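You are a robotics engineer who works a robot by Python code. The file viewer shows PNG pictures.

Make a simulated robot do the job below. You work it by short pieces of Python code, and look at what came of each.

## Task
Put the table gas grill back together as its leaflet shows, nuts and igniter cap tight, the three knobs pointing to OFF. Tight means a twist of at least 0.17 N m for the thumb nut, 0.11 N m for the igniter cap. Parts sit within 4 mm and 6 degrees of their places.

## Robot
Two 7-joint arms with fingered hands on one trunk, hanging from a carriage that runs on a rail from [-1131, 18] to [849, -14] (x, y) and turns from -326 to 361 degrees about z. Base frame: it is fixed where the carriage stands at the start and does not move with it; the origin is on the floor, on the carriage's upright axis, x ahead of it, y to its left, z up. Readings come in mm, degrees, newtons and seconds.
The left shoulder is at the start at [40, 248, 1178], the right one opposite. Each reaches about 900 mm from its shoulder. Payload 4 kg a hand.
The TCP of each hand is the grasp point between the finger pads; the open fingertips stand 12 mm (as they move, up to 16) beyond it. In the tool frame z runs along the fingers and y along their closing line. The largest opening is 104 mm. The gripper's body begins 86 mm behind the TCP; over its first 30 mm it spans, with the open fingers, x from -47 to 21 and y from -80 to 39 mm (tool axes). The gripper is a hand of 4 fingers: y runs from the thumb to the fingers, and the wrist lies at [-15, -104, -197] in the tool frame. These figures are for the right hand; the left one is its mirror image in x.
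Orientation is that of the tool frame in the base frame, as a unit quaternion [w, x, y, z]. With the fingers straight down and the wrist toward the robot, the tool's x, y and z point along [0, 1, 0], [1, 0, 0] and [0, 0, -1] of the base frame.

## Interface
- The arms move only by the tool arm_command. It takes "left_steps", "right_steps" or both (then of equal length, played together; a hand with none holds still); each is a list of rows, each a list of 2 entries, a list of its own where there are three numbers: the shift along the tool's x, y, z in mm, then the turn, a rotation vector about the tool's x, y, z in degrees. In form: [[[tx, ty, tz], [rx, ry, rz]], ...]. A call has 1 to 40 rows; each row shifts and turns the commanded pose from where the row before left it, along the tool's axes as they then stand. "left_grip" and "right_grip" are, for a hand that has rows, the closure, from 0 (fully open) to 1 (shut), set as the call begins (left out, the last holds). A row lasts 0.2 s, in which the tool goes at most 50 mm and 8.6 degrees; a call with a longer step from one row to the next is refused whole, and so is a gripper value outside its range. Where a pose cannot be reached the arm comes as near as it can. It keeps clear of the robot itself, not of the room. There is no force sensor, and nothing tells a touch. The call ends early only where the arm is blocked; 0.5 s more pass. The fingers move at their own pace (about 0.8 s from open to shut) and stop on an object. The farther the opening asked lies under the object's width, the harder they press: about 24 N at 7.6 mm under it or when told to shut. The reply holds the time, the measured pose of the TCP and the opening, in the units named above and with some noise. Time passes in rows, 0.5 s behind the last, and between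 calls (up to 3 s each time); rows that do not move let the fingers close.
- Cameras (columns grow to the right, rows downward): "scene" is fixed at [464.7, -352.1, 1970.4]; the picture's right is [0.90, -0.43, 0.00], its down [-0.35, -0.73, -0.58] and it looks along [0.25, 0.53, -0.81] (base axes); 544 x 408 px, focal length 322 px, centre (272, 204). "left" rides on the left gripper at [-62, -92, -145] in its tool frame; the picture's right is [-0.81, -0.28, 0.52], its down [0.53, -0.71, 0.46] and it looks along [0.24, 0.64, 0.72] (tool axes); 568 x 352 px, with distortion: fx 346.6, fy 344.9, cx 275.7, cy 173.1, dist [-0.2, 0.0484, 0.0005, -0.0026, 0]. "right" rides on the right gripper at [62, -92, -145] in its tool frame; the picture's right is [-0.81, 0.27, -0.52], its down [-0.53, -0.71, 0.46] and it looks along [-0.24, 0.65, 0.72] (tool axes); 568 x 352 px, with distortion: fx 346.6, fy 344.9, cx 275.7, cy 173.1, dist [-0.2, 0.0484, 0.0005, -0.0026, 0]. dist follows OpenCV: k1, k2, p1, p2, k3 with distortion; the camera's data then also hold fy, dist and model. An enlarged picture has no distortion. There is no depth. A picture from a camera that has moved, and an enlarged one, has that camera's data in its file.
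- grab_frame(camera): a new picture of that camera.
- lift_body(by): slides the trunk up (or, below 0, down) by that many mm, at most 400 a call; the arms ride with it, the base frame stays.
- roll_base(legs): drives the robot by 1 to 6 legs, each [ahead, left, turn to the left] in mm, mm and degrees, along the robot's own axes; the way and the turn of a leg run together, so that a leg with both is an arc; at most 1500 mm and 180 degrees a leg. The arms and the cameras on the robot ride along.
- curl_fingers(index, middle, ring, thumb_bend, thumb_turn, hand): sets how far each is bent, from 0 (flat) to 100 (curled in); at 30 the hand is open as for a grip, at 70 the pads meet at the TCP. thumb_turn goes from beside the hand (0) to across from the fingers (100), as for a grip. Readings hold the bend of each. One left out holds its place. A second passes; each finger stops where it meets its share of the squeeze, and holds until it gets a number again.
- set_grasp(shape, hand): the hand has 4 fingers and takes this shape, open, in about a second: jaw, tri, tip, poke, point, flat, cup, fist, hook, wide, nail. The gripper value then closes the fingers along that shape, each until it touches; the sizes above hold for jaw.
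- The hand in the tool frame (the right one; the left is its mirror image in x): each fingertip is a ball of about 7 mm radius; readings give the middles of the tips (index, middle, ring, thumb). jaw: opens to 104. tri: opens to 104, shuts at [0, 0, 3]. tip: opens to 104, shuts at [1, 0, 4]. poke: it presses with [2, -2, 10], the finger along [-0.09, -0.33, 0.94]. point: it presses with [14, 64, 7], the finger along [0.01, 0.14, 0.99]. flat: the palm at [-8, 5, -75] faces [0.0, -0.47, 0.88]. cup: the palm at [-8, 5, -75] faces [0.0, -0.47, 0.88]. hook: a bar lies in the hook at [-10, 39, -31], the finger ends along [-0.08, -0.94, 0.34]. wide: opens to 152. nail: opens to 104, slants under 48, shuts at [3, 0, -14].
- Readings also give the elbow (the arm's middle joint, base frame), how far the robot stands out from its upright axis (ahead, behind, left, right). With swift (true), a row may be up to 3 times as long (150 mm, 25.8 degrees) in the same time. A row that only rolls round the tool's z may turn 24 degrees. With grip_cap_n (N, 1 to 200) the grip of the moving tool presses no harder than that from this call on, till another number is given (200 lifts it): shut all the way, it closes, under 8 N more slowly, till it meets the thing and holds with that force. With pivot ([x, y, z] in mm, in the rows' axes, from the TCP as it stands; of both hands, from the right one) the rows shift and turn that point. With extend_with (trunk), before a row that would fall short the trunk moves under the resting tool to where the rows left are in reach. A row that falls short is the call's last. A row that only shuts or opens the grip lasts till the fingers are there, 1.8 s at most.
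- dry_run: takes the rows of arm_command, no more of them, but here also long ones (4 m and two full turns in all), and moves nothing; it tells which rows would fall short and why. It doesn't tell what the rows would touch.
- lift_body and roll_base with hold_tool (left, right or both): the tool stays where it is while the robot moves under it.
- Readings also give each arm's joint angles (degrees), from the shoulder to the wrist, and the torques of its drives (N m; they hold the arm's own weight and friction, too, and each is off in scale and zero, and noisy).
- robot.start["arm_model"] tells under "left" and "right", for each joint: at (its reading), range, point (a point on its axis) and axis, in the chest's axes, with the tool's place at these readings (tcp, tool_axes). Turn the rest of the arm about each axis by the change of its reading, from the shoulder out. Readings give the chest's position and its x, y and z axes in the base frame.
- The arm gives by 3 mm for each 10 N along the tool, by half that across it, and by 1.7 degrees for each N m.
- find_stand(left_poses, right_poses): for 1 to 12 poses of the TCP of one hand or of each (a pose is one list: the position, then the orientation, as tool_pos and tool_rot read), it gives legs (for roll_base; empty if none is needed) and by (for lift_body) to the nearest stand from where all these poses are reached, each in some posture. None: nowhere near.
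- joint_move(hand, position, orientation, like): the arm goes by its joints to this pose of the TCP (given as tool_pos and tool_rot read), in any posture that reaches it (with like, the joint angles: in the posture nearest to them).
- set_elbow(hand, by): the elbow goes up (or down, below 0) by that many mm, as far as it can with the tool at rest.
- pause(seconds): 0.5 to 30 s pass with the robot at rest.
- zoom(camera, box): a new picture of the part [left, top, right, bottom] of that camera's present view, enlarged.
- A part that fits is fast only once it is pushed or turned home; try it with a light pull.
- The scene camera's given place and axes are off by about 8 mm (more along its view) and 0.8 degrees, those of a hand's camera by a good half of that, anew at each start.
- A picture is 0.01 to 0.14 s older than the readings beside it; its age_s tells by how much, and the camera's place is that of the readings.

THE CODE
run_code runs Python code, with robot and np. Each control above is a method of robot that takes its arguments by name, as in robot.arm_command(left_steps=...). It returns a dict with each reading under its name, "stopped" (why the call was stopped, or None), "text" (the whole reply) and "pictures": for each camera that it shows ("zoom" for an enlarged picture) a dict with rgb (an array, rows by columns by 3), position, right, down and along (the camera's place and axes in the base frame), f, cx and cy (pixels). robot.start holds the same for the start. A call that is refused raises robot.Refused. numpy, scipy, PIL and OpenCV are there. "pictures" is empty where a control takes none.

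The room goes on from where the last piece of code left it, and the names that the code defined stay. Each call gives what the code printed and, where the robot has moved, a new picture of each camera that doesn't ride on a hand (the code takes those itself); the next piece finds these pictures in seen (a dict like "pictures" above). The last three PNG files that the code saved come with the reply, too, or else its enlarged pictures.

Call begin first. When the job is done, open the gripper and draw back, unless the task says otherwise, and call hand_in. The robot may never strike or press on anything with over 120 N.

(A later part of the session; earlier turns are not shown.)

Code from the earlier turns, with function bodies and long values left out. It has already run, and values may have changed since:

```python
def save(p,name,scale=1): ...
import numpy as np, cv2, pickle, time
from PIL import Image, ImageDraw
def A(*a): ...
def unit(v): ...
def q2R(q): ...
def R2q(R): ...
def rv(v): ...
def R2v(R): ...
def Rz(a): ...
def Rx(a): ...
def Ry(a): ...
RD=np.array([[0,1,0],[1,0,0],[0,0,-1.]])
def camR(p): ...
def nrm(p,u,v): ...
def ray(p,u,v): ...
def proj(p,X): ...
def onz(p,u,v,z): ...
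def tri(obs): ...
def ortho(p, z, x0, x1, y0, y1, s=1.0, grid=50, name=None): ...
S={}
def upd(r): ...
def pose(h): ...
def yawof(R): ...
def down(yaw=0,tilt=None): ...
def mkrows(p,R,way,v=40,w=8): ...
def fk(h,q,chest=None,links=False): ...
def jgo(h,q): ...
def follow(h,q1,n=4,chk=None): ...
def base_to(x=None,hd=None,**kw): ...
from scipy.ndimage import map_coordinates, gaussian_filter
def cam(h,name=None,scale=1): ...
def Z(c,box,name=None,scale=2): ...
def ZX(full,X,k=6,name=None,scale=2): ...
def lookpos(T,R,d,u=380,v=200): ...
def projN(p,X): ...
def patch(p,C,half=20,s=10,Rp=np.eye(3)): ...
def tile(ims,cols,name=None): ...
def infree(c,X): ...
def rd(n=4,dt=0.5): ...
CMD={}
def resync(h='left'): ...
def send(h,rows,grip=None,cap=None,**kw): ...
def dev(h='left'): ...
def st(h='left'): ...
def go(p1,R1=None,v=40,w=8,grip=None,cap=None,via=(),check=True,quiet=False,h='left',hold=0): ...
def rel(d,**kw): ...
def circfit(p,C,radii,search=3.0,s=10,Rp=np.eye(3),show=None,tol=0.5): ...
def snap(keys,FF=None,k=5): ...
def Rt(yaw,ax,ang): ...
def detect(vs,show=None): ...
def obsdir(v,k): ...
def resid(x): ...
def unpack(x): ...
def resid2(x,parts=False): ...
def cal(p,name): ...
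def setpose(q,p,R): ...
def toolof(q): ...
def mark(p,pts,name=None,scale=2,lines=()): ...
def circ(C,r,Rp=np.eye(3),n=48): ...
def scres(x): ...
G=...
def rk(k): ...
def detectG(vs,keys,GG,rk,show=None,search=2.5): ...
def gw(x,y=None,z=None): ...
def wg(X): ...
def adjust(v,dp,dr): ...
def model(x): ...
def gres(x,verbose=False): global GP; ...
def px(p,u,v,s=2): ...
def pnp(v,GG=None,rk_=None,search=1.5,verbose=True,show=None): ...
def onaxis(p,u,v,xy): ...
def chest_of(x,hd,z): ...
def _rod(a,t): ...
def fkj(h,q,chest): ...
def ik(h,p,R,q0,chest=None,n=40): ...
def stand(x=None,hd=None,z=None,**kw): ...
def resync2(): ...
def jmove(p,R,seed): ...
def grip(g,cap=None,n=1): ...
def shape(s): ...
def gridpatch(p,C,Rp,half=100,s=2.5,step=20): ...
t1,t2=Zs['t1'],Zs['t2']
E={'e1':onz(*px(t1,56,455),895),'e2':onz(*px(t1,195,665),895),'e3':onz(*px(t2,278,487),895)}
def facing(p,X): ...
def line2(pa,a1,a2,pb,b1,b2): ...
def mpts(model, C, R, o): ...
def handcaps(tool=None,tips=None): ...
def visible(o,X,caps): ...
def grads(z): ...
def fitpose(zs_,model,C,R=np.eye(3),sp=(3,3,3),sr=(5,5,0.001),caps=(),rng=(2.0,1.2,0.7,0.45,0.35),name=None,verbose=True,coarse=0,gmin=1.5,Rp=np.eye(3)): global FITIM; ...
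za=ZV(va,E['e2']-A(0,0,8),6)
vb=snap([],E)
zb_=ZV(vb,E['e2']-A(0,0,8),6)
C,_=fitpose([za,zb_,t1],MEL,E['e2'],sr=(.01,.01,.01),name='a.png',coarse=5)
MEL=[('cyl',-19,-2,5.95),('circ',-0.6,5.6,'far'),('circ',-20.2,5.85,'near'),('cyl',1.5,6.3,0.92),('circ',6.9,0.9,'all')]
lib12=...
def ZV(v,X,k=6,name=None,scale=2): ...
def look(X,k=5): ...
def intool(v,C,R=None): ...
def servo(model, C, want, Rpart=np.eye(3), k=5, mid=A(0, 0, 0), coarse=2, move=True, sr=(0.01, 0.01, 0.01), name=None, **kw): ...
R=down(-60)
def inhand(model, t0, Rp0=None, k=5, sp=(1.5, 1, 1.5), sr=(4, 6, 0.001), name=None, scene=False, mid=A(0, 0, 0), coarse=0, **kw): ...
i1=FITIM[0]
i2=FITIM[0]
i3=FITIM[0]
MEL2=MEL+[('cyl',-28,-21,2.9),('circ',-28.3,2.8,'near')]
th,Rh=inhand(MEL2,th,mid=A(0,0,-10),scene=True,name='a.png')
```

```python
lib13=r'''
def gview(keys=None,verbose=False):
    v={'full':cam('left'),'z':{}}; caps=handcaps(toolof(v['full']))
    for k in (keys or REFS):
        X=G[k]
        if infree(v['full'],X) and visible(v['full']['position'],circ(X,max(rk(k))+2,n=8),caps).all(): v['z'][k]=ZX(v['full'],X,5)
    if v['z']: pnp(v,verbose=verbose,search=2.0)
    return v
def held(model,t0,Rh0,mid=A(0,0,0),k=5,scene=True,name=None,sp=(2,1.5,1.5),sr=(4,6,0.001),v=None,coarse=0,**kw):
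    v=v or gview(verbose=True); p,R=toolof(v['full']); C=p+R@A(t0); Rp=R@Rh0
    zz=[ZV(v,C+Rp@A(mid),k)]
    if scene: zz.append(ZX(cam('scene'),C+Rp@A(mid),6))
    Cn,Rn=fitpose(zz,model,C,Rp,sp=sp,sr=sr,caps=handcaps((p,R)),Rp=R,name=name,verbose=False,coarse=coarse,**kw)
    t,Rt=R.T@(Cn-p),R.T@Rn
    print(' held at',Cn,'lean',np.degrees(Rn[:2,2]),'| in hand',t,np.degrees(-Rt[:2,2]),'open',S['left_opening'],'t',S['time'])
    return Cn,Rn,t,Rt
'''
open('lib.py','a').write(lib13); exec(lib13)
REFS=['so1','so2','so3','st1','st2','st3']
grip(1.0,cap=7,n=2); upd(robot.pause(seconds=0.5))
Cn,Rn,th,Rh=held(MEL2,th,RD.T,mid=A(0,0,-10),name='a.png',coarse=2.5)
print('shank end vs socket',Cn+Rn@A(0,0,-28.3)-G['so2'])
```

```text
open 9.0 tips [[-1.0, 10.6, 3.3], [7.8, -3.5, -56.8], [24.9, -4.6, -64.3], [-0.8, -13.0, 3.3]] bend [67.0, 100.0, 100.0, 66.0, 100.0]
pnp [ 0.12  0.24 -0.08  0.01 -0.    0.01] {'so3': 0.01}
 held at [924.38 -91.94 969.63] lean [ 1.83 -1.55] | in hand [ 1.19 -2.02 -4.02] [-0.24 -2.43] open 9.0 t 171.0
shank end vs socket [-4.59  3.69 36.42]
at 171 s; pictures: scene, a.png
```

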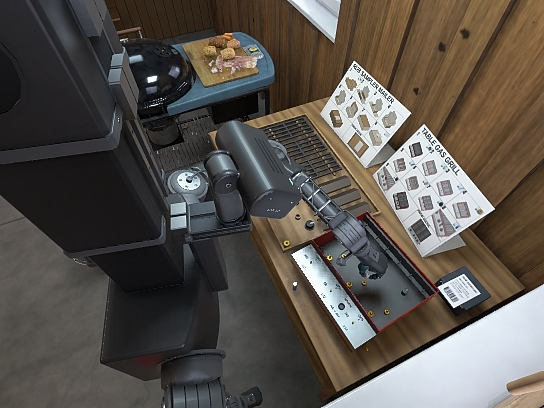

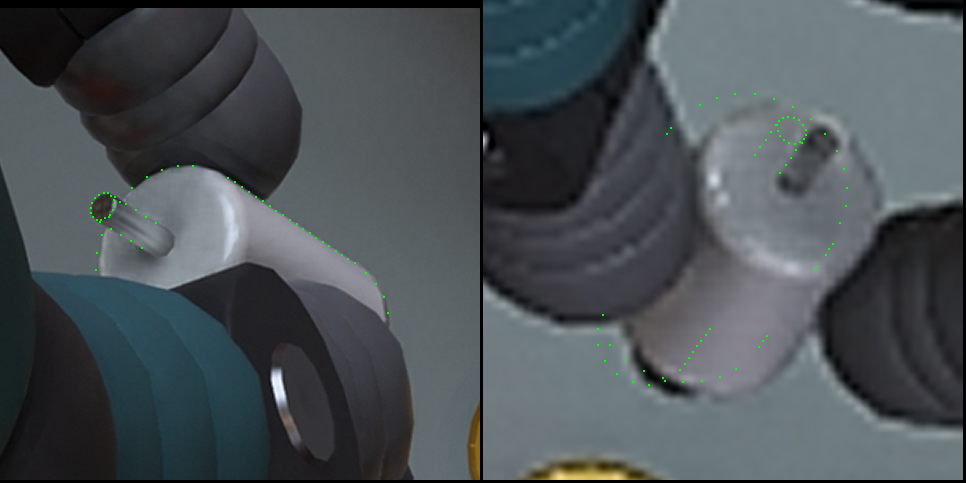

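```python
lib14=r'''
def edgescore(z,model,C,R,caps):
    P,T=mpts(model,C,R,z['position']); X=C+P@R.T; k=visible(z['position'],X,caps)
    uv=projN(z,X); t=projN(z,X+0.1*T@R.T)-uv; n=np.stack([-t[:,1],t[:,0]],1); n/=np.linalg.norm(n,axis=1)[:,None]+1e-9
    gy,gx=grads(z); uv=uv[k]; n=n[k]
    g=np.sqrt(sum((map_coordinates(gx[...,c],[uv[:,1],uv[:,0]],order=1)*n[:,0]+map_coordinates(gy[...,c],[uv[:,1],uv[:,0]],order=1)*n[:,1])**2 for c in range(3)))
    return np.sqrt(np.minimum(g,25)).sum()/(len(g)+10)
def held(model,t0,Rh0,mid=A(0,0,0),k=5,scene=True,name=None,sp=(2,1.5,1.5),sr=(4,6,0.001),v=None,coarse=0,scan=4,smodel=None,**kw):
    global LASTZ
    v=v or gview(verbose=True); p,R=toolof(v['full']); C=p+R@A(t0); Rp=R@Rh0; caps=handcaps((p,R))
    zz=[ZV(v,C+Rp@A(mid),k)]
    Cn,Rn=fitpose(zz,model,C,Rp,sp=sp,sr=sr,caps=caps,Rp=R,name=name,verbose=False,coarse=coarse,**kw)
    if scene:
        zz.append(ZX(cam('scene'),C+Rp@A(mid),6)); d=unit(Cn-zz[0]['position']); ss=np.arange(-scan,scan+0.01,0.25)
        sc=[edgescore(zz[1],model,Cn+s*d,Rp,caps) for s in ss]; s=ss[int(np.argmax(sc))]
        Cn,Rn=fitpose(zz,model,Cn+s*d,Rp,sp=(1,1,1),sr=sr,caps=caps,Rp=R,name=name,verbose=False,rng=(1.2,0.8,0.6,0.45,0.4))
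    t,Rt=R.T@(Cn-p),R.T@Rn; LASTZ=(v,zz)
    print(' held at',Cn,'lean',np.degrees(Rn[:2,2]),'| in hand',t,np.degrees(-Rt[:2,2]),'open',S['left_opening'],'t',S['time'])
    return Cn,Rn,t,Rt
def infree(c,X):
    u,v=proj(c,X)
    if not(12<u<556 and 10<v<342): return False
    return v<75 or u>300 or (u>205 and v<75+(u-205)*1.3)
'''
open('lib.py','a').write(lib14); exec(lib14)
Cn,Rn,th,Rh=held(MEL2,th,RD.T,mid=A(0,0,-10),name='a.png')
print('shank end vs socket',Cn+Rn@A(0,0,-28.3)-G['so2'])
v,zz=LASTZ
mark(zz[1],G,'b.png',2); mark(v['full'],G,'c.png',2);
```

```text
pnp [ 0.65 -0.23 -0.68  0.03 -0.01 -0.03] {'so2': 0.08, 'so3': 0.08}
 held at [927.04 -92.8  966.4 ] lean [ 1.51 -0.92] | in hand [ 2.45 -0.26 -1.39] [-0.48 -1.74] open 9.0 t 171.0
shank end vs socket [-1.77  2.51 33.18]
at 171 s; pictures: a.png, b.png, c.png
```

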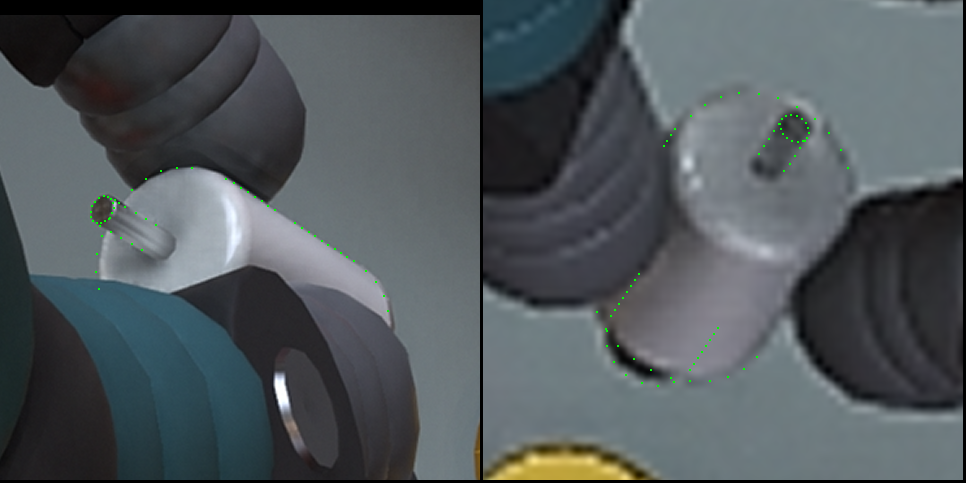

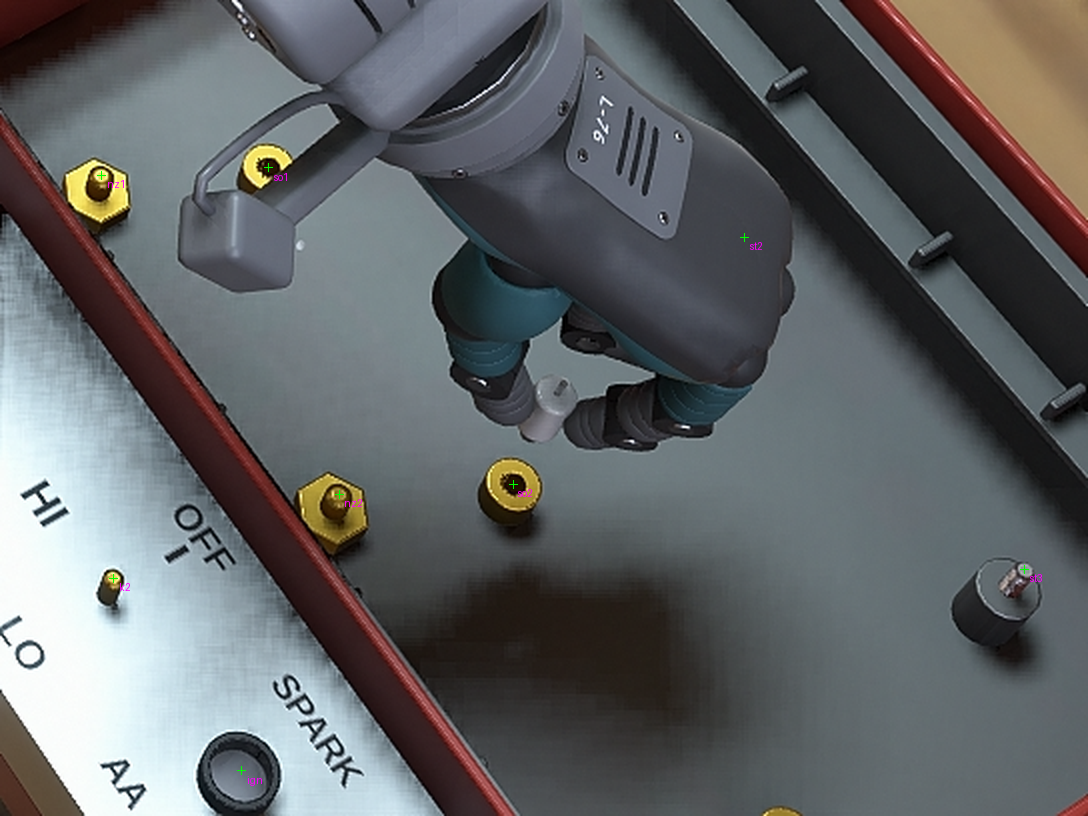

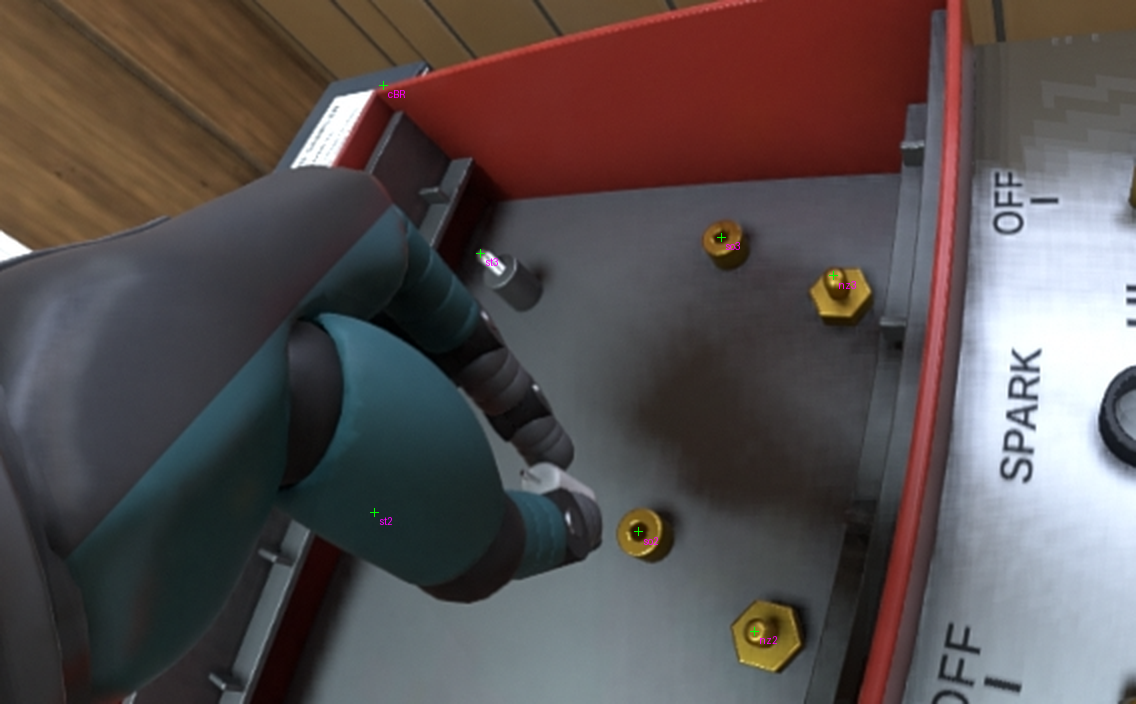

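```python
def align(model,endp,target,above,mid,n=3,tol=0.35,k=5,**kw):
    global th,Rh,Cn,Rn
    for i in range(n):
        e=A(target)+A(0,0,above)-(Cn+Rn@A(endp))
        if i>0 and np.linalg.norm(e[:2])<tol and abs(e[2])<1.0: break
        rel(e,v=8,check=False,quiet=True,hold=1)
        Cn,Rn,th,Rh=held(model,th,Rh@rv(0.5*R2v(Rh.T@RD.T)*A(1,1,0)),mid=mid,k=k,name='a.png',**kw)
        print('   end vs target',Cn+Rn@A(endp)-A(target))
align(MEL2,(0,0,-28.3),G['so2'],3,A(0,0,-10))
```

```text
pnp [-0.03 -0.   -0.02  0.    0.   -0.  ] {'so3': 0.0}
 held at [932.59 -95.38 935.74] lean [ 1.22 -1.03] | in hand [ 2.8   0.83 -0.62] [-0.18 -1.65] open 8.0 t 172.2
   end vs target [ 3.92 -0.01  2.52]
pnp [ 0.45  0.13  0.17  0.   -0.02  0.01] {'so3': 0.01}
 held at [928.68 -95.22 936.3 ] lean [ 1.54 -1.25] | in hand [ 2.96  1.05 -0.25] [-0.27 -2.02] open 8.0 t 173.1
   end vs target [-0.15  0.26  3.08]
at 173 s; pictures: scene, a.png
```

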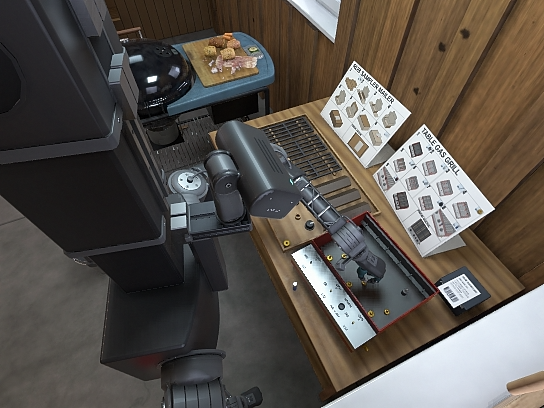

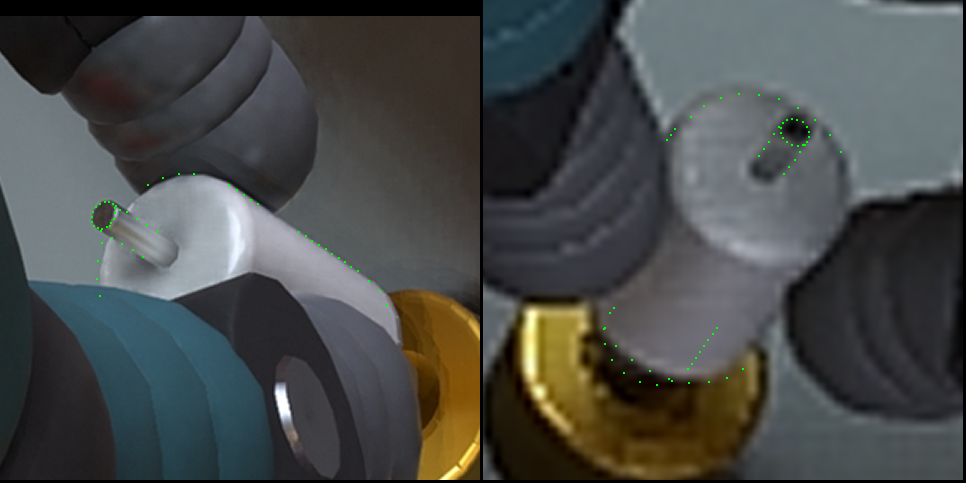

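```python
rel((0.15,-0.26,-7),v=2.5,check=False,hold=1)
Cn,Rn,th,Rh=held(MEL2,th,Rh,mid=A(0,0,-10)); ia=FITIM
print('vs socket',Cn-G['so2'])
if Cn[2]-G['so2'][2]<26.5:
    rel((0,0,-(Cn[2]-G['so2'][2]-20.3)-1.5),v=2,check=False,hold=1)
    Cn,Rn,th,Rh=held(MEL2,th,Rh,mid=A(0,0,-10)); ia=ia+FITIM
    print('vs socket',Cn-G['so2'])
tile(ia,2,'a.png');
```

```text
pos [926.9 -97.  931.1] yaw -45.2 tilt 0.3 dev [0.8 0.6 2.9] [-0.  -0.3 -0.2] open 9.9 q [66, 36, -86, 99, 45, -54, 42] elb [763, 322, 1178]
pnp [ 0.02  0.66 -0.43  0.03  0.01  0.01] {'so3': 0.02}
 held at [930.37 -94.84 932.16] lean [ 3.68 -0.48] | in hand [ 3.92  1.13 -1.19] [-2.4  -3.09] open 9.9 t 174.3
vs socket [ 2.3   0.02 27.22]
at 174 s; pictures: scene, a.png
```

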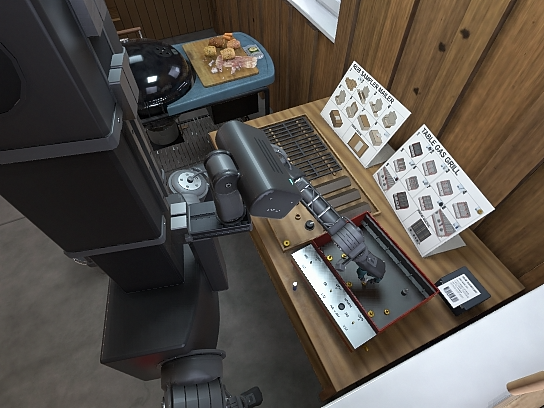

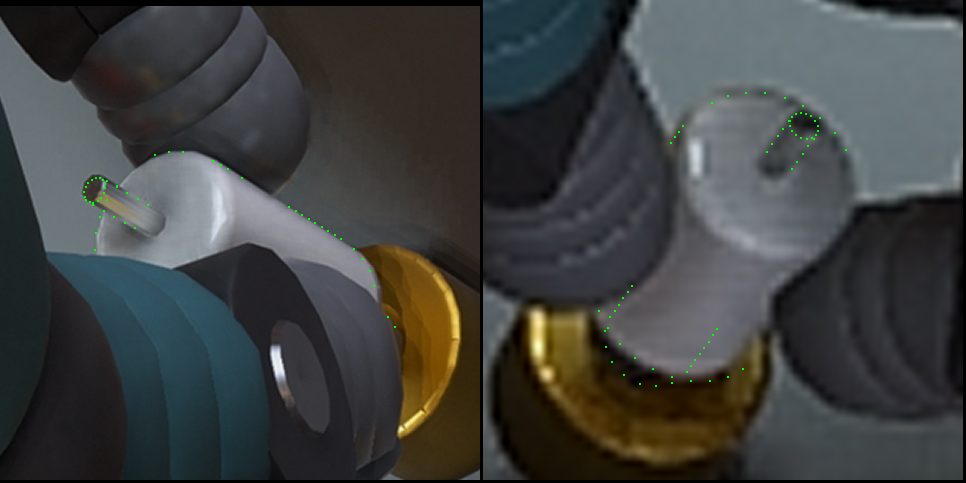

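```python
v,zz=LASTZ
def wire(C,R,circles): return [circ(C+R@A(0,0,z),r,R) for z,r in circles]
L=wire(Cn,Rn,[(0,5.5),(-20.3,6),(-28.3,2.9)])+wire(G['so2'],np.eye(3),[(0,3.5),(0,7.9)])
z1=ZV(v,G['so2']+A(0,0,10),6)
mark(z1,[],'a.png',2,lines=L); save(z1,'b.png',2)
def crop(z,X,h,out=500,lines=()):
    c=proj(z,X); k=z['f']/((A(X)-z['position'])@camR(z)[:,2]); h=h*k; sc=out/2/h
    I=Image.fromarray(z['rgb']).transform((out,out),Image.AFFINE,(1/sc,0,c[0]-h+0.5,0,1/sc,c[1]-h+0.5),Image.BICUBIC); d=ImageDraw.Draw(I)
    for l in lines: d.line([tuple(x) for x in (projN(z,np.array(l))-(c-h))*sc],fill=(0,255,0))
    return np.asarray(I)
tile([crop(zz[1],G['so2']+A(0,0,10),18),crop(zz[1],G['so2']+A(0,0,10),18,lines=L)],2,'c.png');
```

```text
at 174 s; pictures: a.png, b.png, c.png
```

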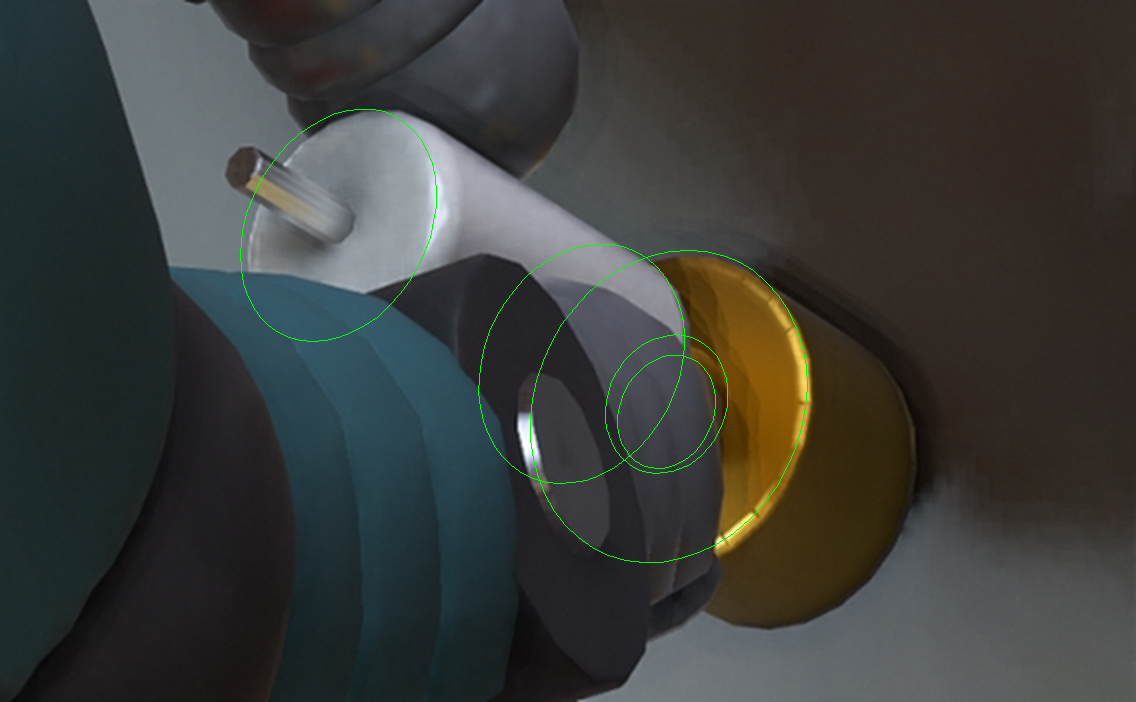

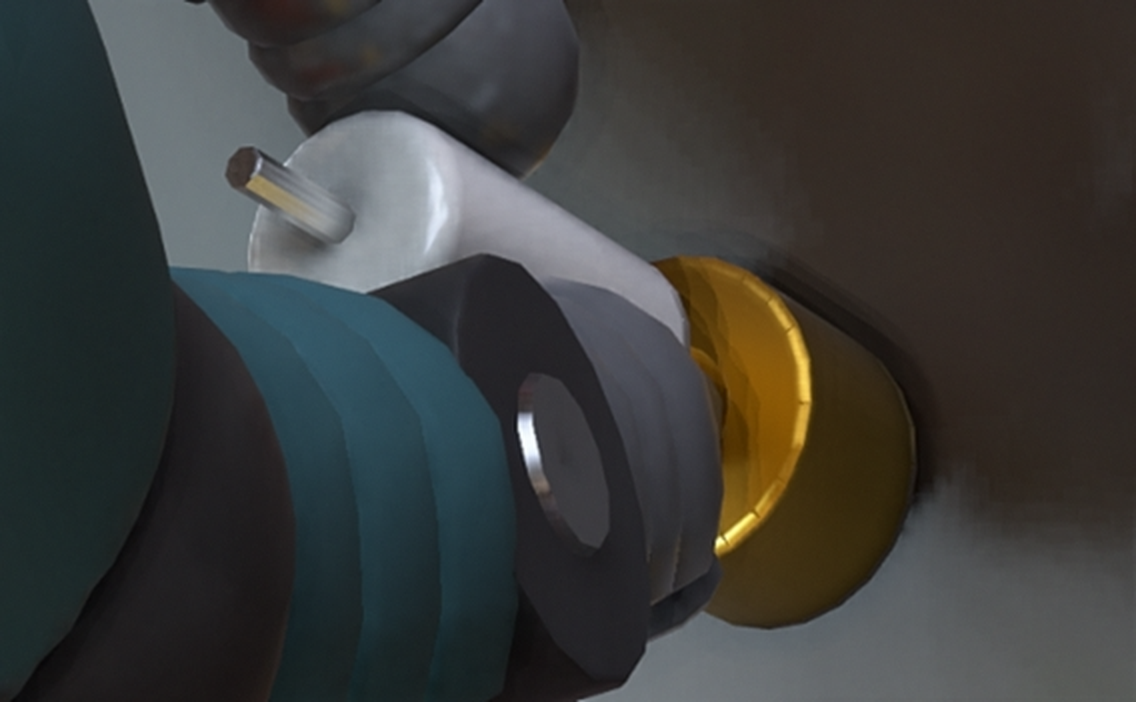

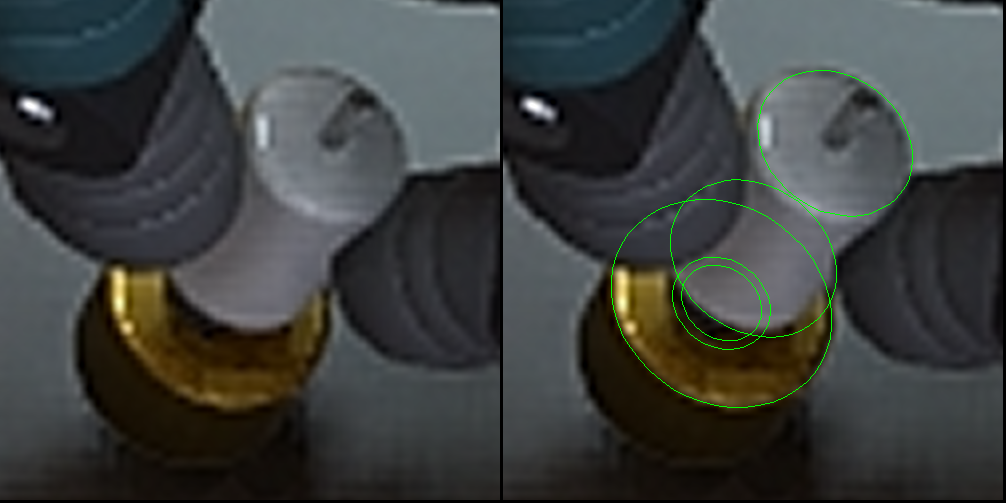

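```python
rel((-1.2,0,1.5),v=2.5,check=False,quiet=True); rel((-1.6,0,0),check=False,hold=1)
Cn,Rn,th,Rh=held(MEL2,th,Rh,mid=A(0,0,-10)); ia=FITIM
print('top vs socket',Cn-G['so2'],'end',Cn+Rn@A(0,0,-28.3)-G['so2'])
tile(ia,2,'a.png');
```

```text
pos [924.1 -97.3 931.7] yaw -45.2 tilt 0.2 dev [0.8 0.3 2. ] [-0.1 -0.1 -0.2] open 7.3 q [66, 36, -86, 100, 45, -54, 42] elb [764, 322, 1176]
pnp [-0.13  0.4  -0.41  0.02  0.01  0.01] {'so3': 0.02}
 held at [927.62 -94.78 932.27] lean [-0.05 -1.68] | in hand [ 3.82  1.15 -0.79] [ 1.15 -1.24] open 7.3 t 176.0
top vs socket [-0.44  0.08 27.33] end [-0.42  0.91 -0.96]
at 176 s; pictures: scene, a.png
```

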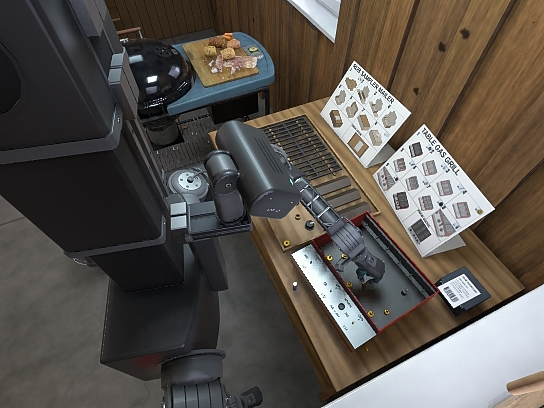

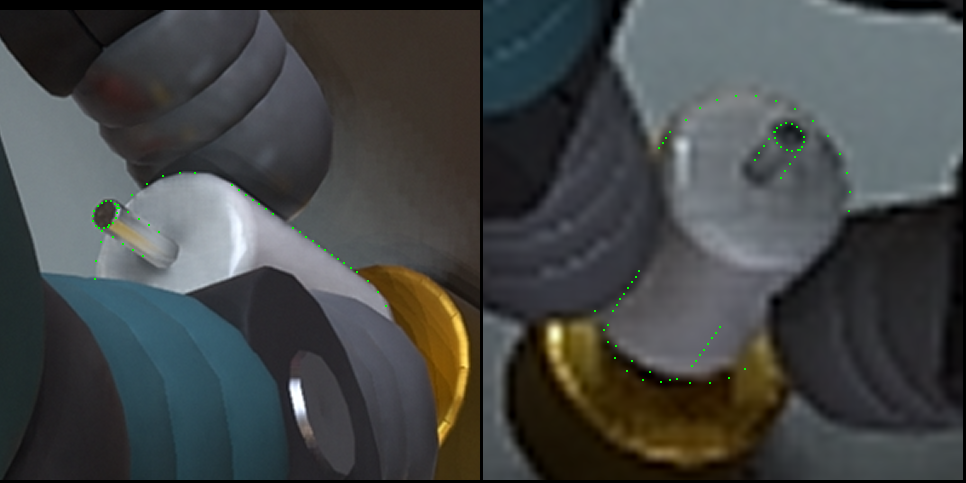

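```python
Ce,_=fitpose([za,zb_],MEL,A(708.1,564.3,888),sr=(.01,.01,.01))
L=wire(Ce,np.eye(3),[(-26,2.9),(-28,2.9),(-30,2.9)])
tile([crop(zb_,Ce-A(0,0,24),9),crop(zb_,Ce-A(0,0,24),9,lines=L),crop(t1,Ce-A(0,0,20),14),crop(t1,Ce-A(0,0,20),14,lines=wire(Ce+A(-0.3,0.4,0.5),np.eye(3),[(0,5.5),(-28,2.9)]))],2,'a.png')
v,zz=LASTZ; z1=ZV(v,G['so2']+A(0,0,5),6)
L=wire(Cn,Rn,[(0,5.5),(-20.3,6),(-28.3,2.9)])+wire(G['so2'],np.eye(3),[(0,3.5),(0,7.9)])
tile([crop(z1,G['so2'],10),crop(z1,G['so2'],10,lines=L),crop(zz[1],G['so2']+A(0,0,10),18),crop(zz[1],G['so2']+A(0,0,10),18,lines=L)],2,'b.png');
```

```text
fit [708.14 564.26 887.46] axis tilt xy [ 0. -0.] yaw 0.00 dx [ 0.04 -0.04 -0.54  0.    0.    0.  ] sd [0.06 0.08 0.17 0.01 0.01 0.01] inl 180/185
at 176 s; pictures: a.png, b.png
```

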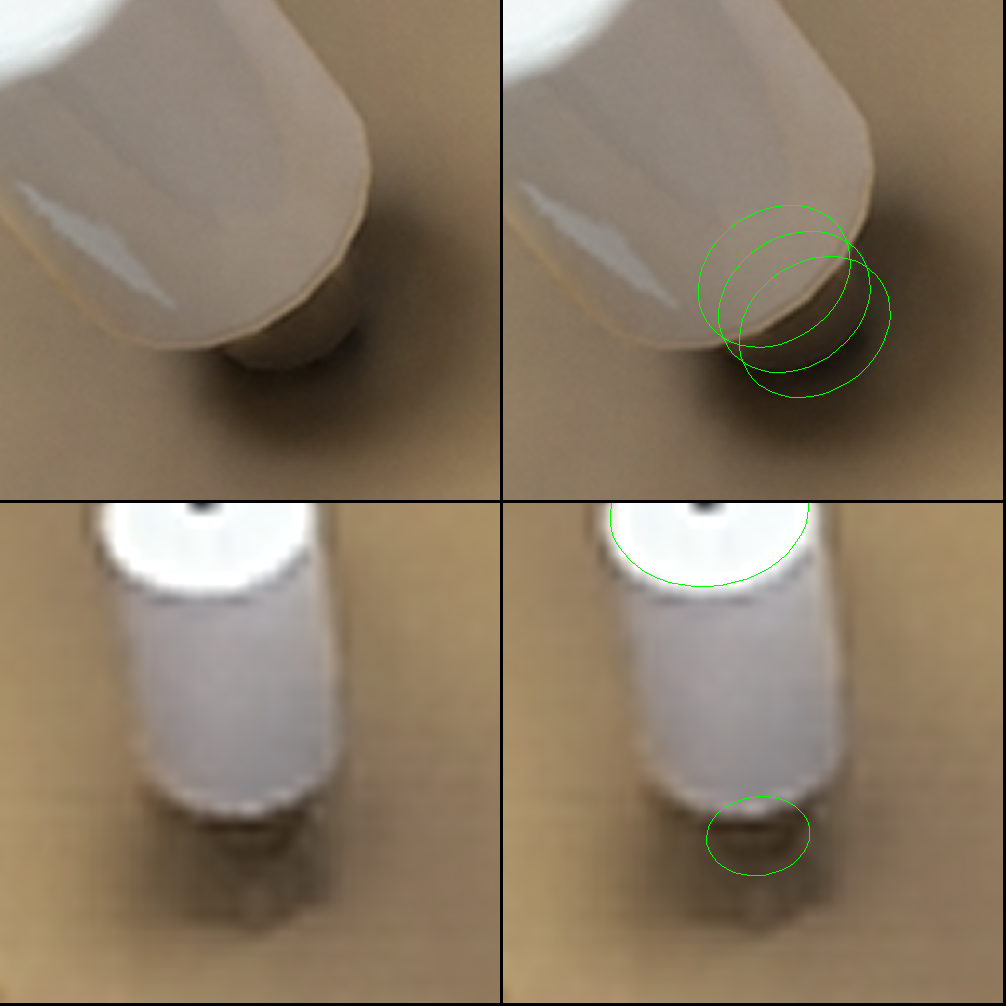

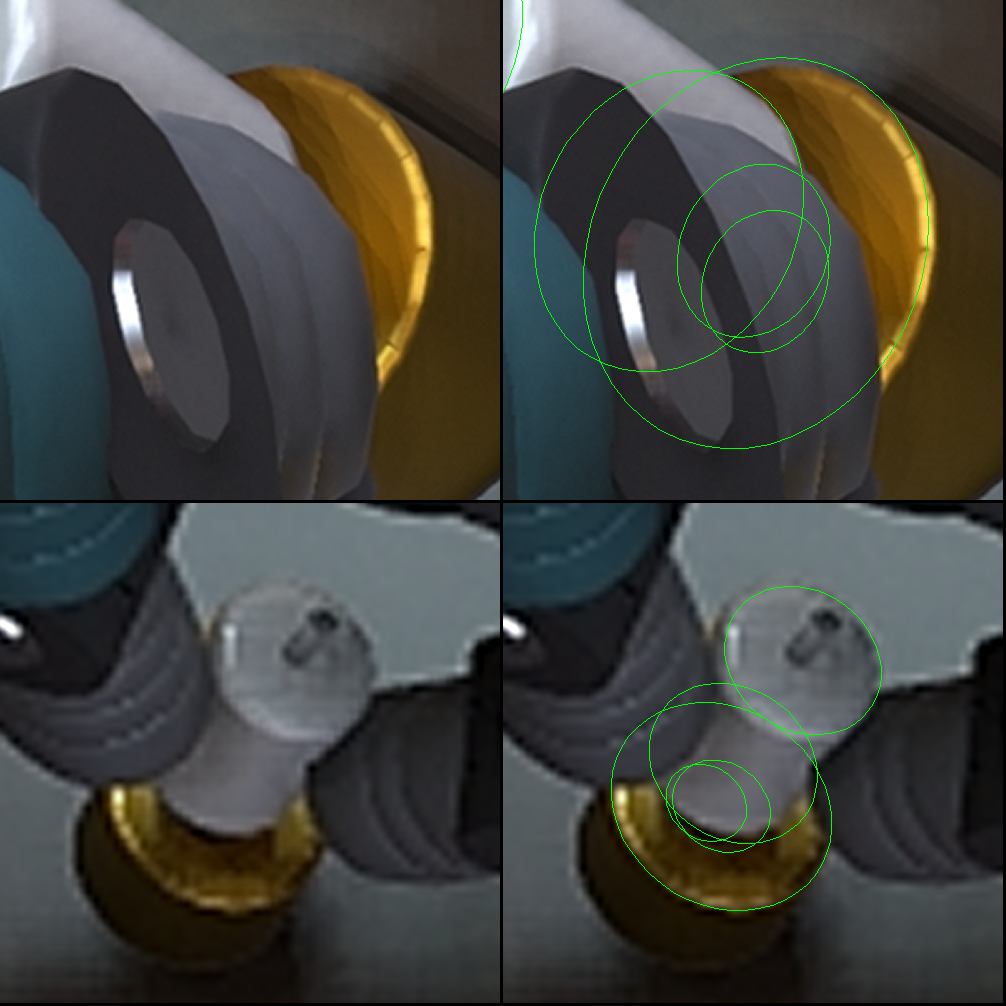

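```python
MEL2=MEL+[('cyl',-27.3,-21,2.95),('circ',-27.6,2.9,'near')]
END=A(0,0,-27.7)
def meas(target):
    global Cn,Rn,th,Rh
    Cn,Rn,th,Rh=held(MEL2,th,Rh,mid=A(0,0,-10),name='a.png',v=gview())
    e=Cn+Rn@END-target; print('   end',e,'top',(Cn-target)[:2]); return e
rel((0,-0.5,4.5),v=2.5,check=False,quiet=True,hold=1); e=meas(G['so2'])
for i in range(4):
    if e[2]<-1.5: break
    dz=-0.8 if e[2]>1.2 else (0 if np.linalg.norm(e[:2])>0.4 else -3)
    rel((-e[0],-e[1],dz),v=1.5,check=False,quiet=True,hold=1); e=meas(G['so2'])
    if dz==-3: break
```

```text
held at [925.57 -95.87 937.  ] lean [ 1.87 -1.42] | in hand [ 3.17  0.21 -2.16] [-0.43 -2.4 ] open 8.2 t 176.8
   end [-3.4  -0.32  4.39] top [-2.5  -1.01]
 held at [930.38 -94.63 934.94] lean [ 1.52 -1.1 ] | in hand [ 3.95  1.01 -0.73] [-0.4  -1.88] open 8.1 t 177.7
   end [1.58 0.76 2.32] top [2.31 0.23]
 held at [928.86 -95.33 934.18] lean [ 1.38 -1.24] | in hand [ 3.86  0.91 -0.94] [-0.26 -1.84] open 8.1 t 178.4
   end [0.13 0.13 1.56] top [ 0.79 -0.47]
 held at [928.9  -95.35 934.16] lean [ 1.52 -1.24] | in hand [ 3.89  0.94 -0.86] [-0.36 -1.94] open 8.1 t 178.9
   end [0.1  0.11 1.54] top [ 0.83 -0.49]
 held at [928.23 -96.17 933.12] lean [ 0.57 -1.36] | in hand [ 3.62  0.66 -1.44] [ 0.51 -1.4 ] open 8.1 t 179.5
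   end [-0.11 -0.65  0.49] top [ 0.16 -1.31]
at 180 s; pictures: scene, a.png
```

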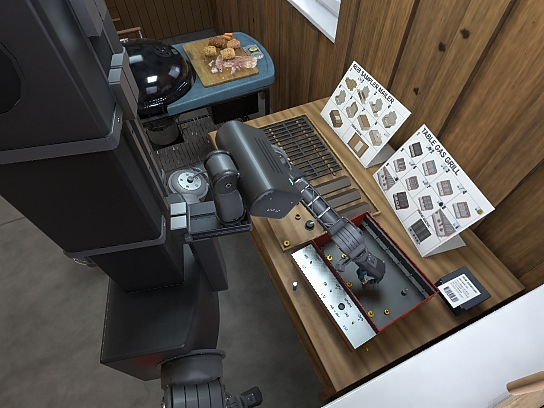

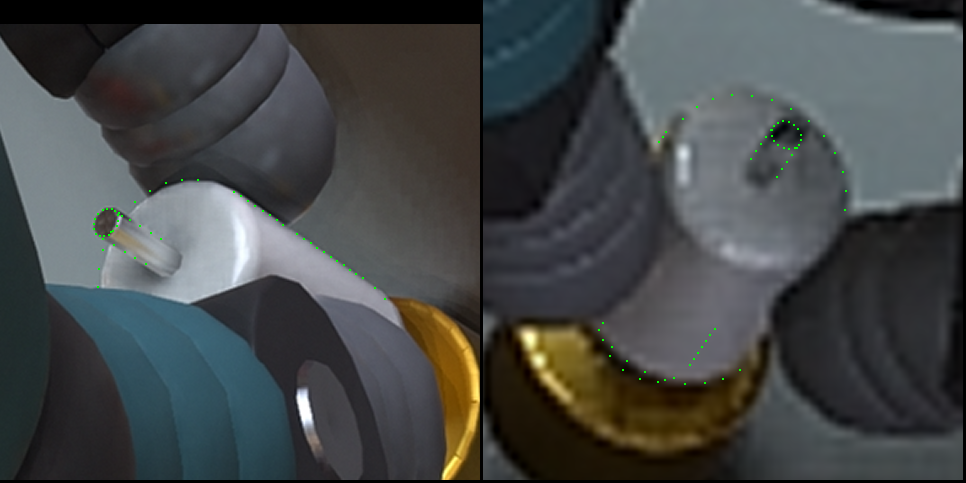

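```python
rel((0.1,0.6,-0.6),v=1.5,check=False,quiet=True,hold=1); e=meas(G['so2'])
rel((-e[0]*0.7,-e[1]*0.7,-2),v=1,check=False,hold=1); e=meas(G['so2'])
if e[2]<-1:
    rel((0,0,-7.6-e[2]-1.5),v=1.5,check=False,hold=1); e=meas(G['so2'])
```

```text
held at [930.01 -94.95 931.44] lean [ 1.04 -0.89] | in hand [4.61 2.05 0.83] [-0.22 -1.39] open 8.1 t 180.0
   end [ 1.44  0.35 -1.19] top [ 1.94 -0.09]
pos [924.5 -97.5 930.1] yaw -45.2 tilt 0.1 dev [0.6 0.9 1.7] [ 0.  -0.1 -0.2] open 8.0 q [66, 36, -85, 100, 45, -54, 42] elb [766, 322, 1176]
 held at [927.21 -95.44 930.28] lean [-2.94 -2.07] | in hand [ 3.57  0.87 -0.86] [3.47 0.56] open 8.0 t 181.1
   end [ 0.57  0.42 -2.3 ] top [-0.86 -0.58]
pos [925.  -98.8 922.2] yaw -45.2 tilt 0.1 dev [ 1.1 -0.4  0.6] [ 0.  -0.1 -0.2] open 8.0 q [65, 36, -86, 99, 44, -53, 42] elb [760, 320, 1172]
 held at [927.42 -95.68 925.21] lean [-1.75 -1.6 ] | in hand [ 3.43 -0.15 -2.98] [2.32 0.04] open 8.0 t 182.4
   end [ 0.21 -0.05 -7.4 ] top [-0.64 -0.82]
at 182 s; pictures: scene, a.png
```

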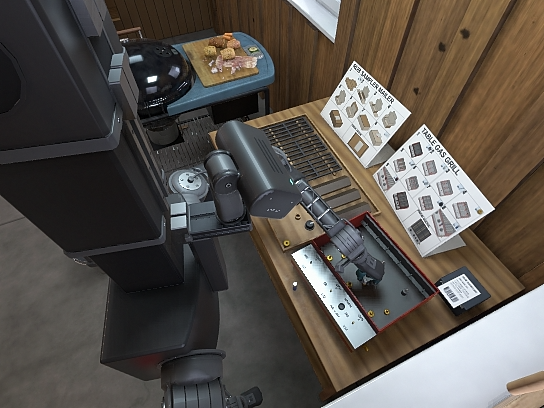

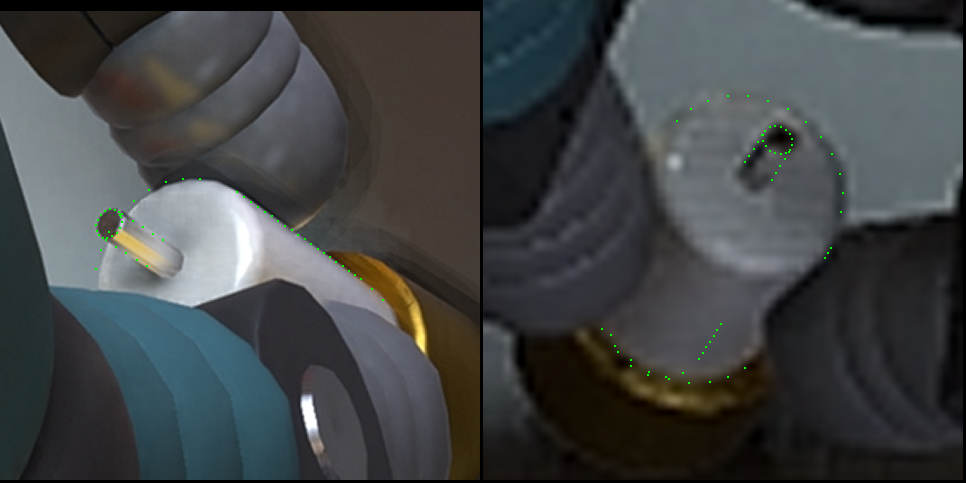

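```python
grip(0.78,n=2)
rel((0,0,1),check=False,quiet=True,hold=1); e=meas(G['so2'])
v=LASTZ[0]; p,R=toolof(v['full']); d=R@(th-A(-0.7,-0.7,-5)); print(d)
rel(d,check=False,quiet=True,hold=1); e=meas(G['so2'])
grip(1.0,cap=20,n=3); e=meas(G['so2'])
rel((0,0,-5),v=1.5,check=False,hold=1); e=meas(G['so2'])
rel((0,0,4),v=2,check=False,quiet=True); grip(1.0,cap=3,n=2)
rel((0,0,4),v=2,check=False,hold=1); e=meas(G['so2'])
```

```text
open 23.2 tips [[0.3, 18.9, 3.7], [9.5, -3.1, -48.5], [25.1, -7.1, -56.4], [-0.3, -19.0, 3.0]] bend [60.0, 94.0, 95.0, 61.0, 100.0]
 held at [928.07 -94.53 924.31] lean [0.48 0.29] | in hand [ 3.67  0.6  -1.29] [-0.63 -0.14] open 23.2 t 184.5
   end [-0.23  0.19 -8.33] top [0.   0.33]
[ 4.02  2.16 -3.7 ]
 held at [927.6  -94.71 924.66] lean [0.36 0.25] | in hand [-0.25 -1.42 -5.97] [-0.51 -0.09] open 23.2 t 185.1
   end [-0.64  0.03 -7.97] top [-0.47  0.15]
open 6.7 tips [[-0.5, 8.8, 3.8], [7.9, -3.8, -53.8], [24.5, -7.4, -63.1], [0.3, -10.6, 2.1]] bend [68.0, 98.0, 100.0, 66.0, 100.0]
 held at [928.61 -95.32 924.8 ] lean [ 0.7  -1.11] | in hand [ 0.5  -0.04 -6.58] [ 0.22 -1.31] open 6.7 t 186.9
   end [ 0.21  0.08 -7.83] top [ 0.55 -0.46]
pos [928.2 -95.7 917.5] yaw -45.2 tilt 0.1 dev [0.2 0.6 3.6] [-0.1 -0.  -0.2] open 7.0 q [65, 36, -86, 98, 44, -52, 42] elb [761, 321, 1172]
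 held at [928.53 -95.15 925.21] lean [ 0.75 -1.33] | in hand [ 0.24 -0.22 -7.25] [ 0.42 -1.61] open 7.0 t 188.0
   end [ 0.1   0.35 -7.42] top [ 0.46 -0.29]
open 6.1 tips [[-2.1, 9.5, 3.8], [8.4, -3.1, -58.3], [25.6, -4.7, -66.4], [-1.5, -13.5, 2.5]] bend [67.0, 100.0, 100.0, 67.0, 100.0]
pos [928.1 -95.  921.1] yaw -45.2 tilt 0.1 dev [ 0.1  1.3 -0.8] [ 0.  -0.1 -0.2] open 8.7 q [65, 36, -85, 98, 45, -53, 41] elb [759, 321, 1175]
 held at [928.16 -94.75 925.14] lean [-0.52  0.27] | in hand [-0.26 -0.18 -3.96] [0.08 0.53] open 8.7 t 190.6
   end [ 0.35 -0.02 -7.5 ] top [0.1  0.11]
at 191 s; pictures: scene, a.png
```

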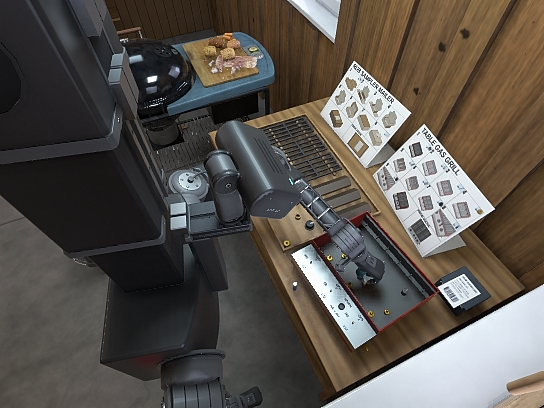

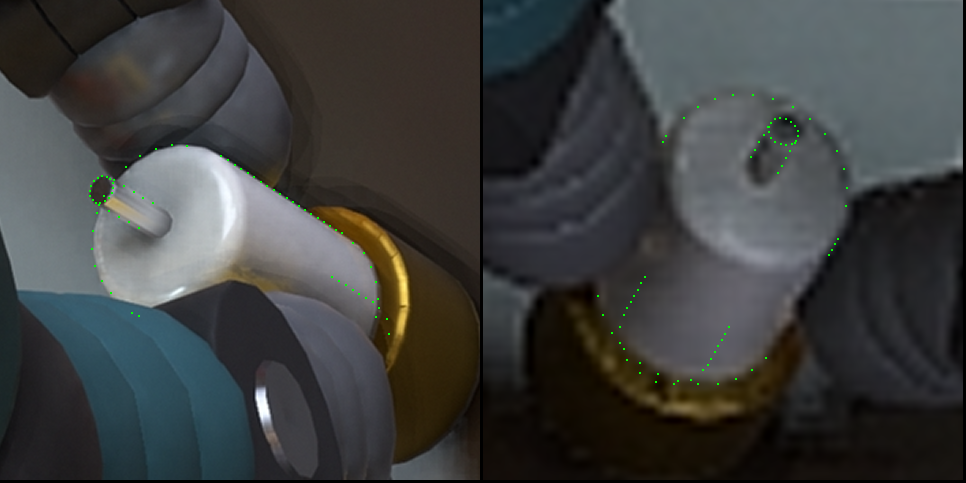

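```python
grip(0.74,n=2)
rel((0,0,30),v=10,check=False,quiet=True)
go(G['so2']+A(0,0,150),down(-45),quiet=True)
go(A(890,180,1060),down(-75),quiet=True); go(A(790,400,1050),down(-80),quiet=True)
R=down(-80); p=lookpos(E['e1'],R,280,400,200); go(p,R,hold=2); va=snap([],E); za=ZV(va,E['e1']-A(0,0,8),6)
go(E['e1']+A(0,0,45),down(-40),hold=2); vb=snap([],E); zb_=ZV(vb,E['e1']-A(0,0,8),5)
C,_=fitpose([za,zb_],MEL,E['e1']-A(0,0,1),sr=(.01,.01,.01),name='a.png',coarse=4,caps=handcaps())
E['e1']=C
```

```text
open 27.7 tips [[0.3, 21.1, 5.1], [9.0, -4.0, -47.8], [24.7, -6.8, -54.3], [-0.5, -20.9, 2.4]] bend [59.0, 94.0, 95.0, 59.0, 100.0]
Traceback (most recent call last):
  File "code54", line 6, in <module>
    R=down(-80); p=lookpos(E['e1'],R,280,400,200); go(p,R,hold=2); va=snap([],E); za=ZV(va,E['e1']-A(0,0,8),6)
                                                   ~~^^^^^^^^^^^^
RuntimeError: dry run: left hand would fall short: row 9 (row 9: joint 5 at its end (1 is at the shoulder); short by 5.0 mm and 0.0 degrees; the last pose is in reach with the trunk moved by -50.0 mm; with extend_with the robot looks for a place from which the rows are in reach)
left fingertips at the last pose, as now bent (base frame): [[759.0, 714.0, 989.0], [764.0, 740.0, 1040.0], [779.0, 745.0, 1048.0], [752.0, 755.0, 990.0]]
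at 199 s; pictures: scene
```

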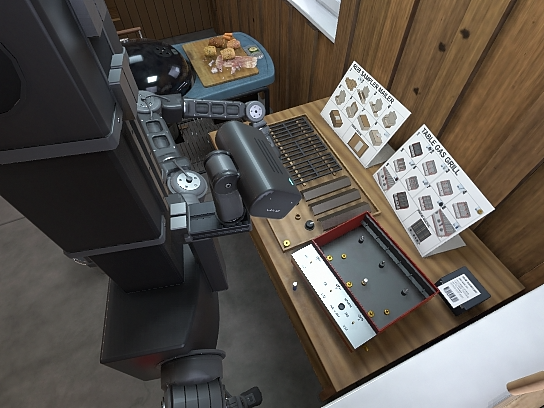

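```python
st()
upd(robot.set_elbow(hand='left',by=-60)); st()
R=down(-50); p=lookpos(E['e1'],R,280,430,220); go(p,R,hold=2); va=snap([],E); za=ZV(va,E['e1']-A(0,0,8),6)
go(E['e1']+A(0,0,45),down(-10),hold=2); vb=snap([],E); zb_=ZV(vb,E['e1']-A(0,0,8),5)
C,_=fitpose([za,zb_],MEL,E['e1']-A(0,0,1),sr=(.01,.01,.01),name='a.png',coarse=4,caps=handcaps())
E['e1']=C
```

```text
pos [ 791.8  400.6 1049.8] yaw -80.1 tilt 0.1 dev [ 1.8  0.6 -0.2] [-0.1 -0.  -0.1] open 27.7 q [68, 116, -82, 113, 132, -65, -81] elb [449, 545, 1334]
pos [ 791.9  401.  1051.7] yaw -80.0 tilt 0.1 dev [1.9 1.  1.7] [-0.   0.1 -0. ] open 27.7 q [96, 116, -100, 113, 121, -75, -74] elb [440, 549, 1268]
pos [ 744.4  744.9 1003.8] yaw -50.4 tilt 0.1 dev [-0.4 -0.8  1.8] [ 0.  -0.1 -0.4] open 27.8 q [105, 107, -115, 41, 131, -88, -105] elb [492, 550, 1259]
pos [698.1 685.6 935. ] yaw -10.2 tilt 0.2 dev [-0.5 -0.1  1. ] [ 0.   0.2 -0.2] open 27.8 q [95, 134, -114, 87, 122, -46, -61] elb [338, 521, 1260]
fit [698.21 688.   888.77] axis tilt xy [-0. -0.] yaw -0.00 dx [-0.4   2.33  0.77  0.   -0.   -0.  ] sd [0.07 0.05 0.22 0.01 0.01 0.01] inl 132/180
at 204 s; pictures: scene, a.png
```

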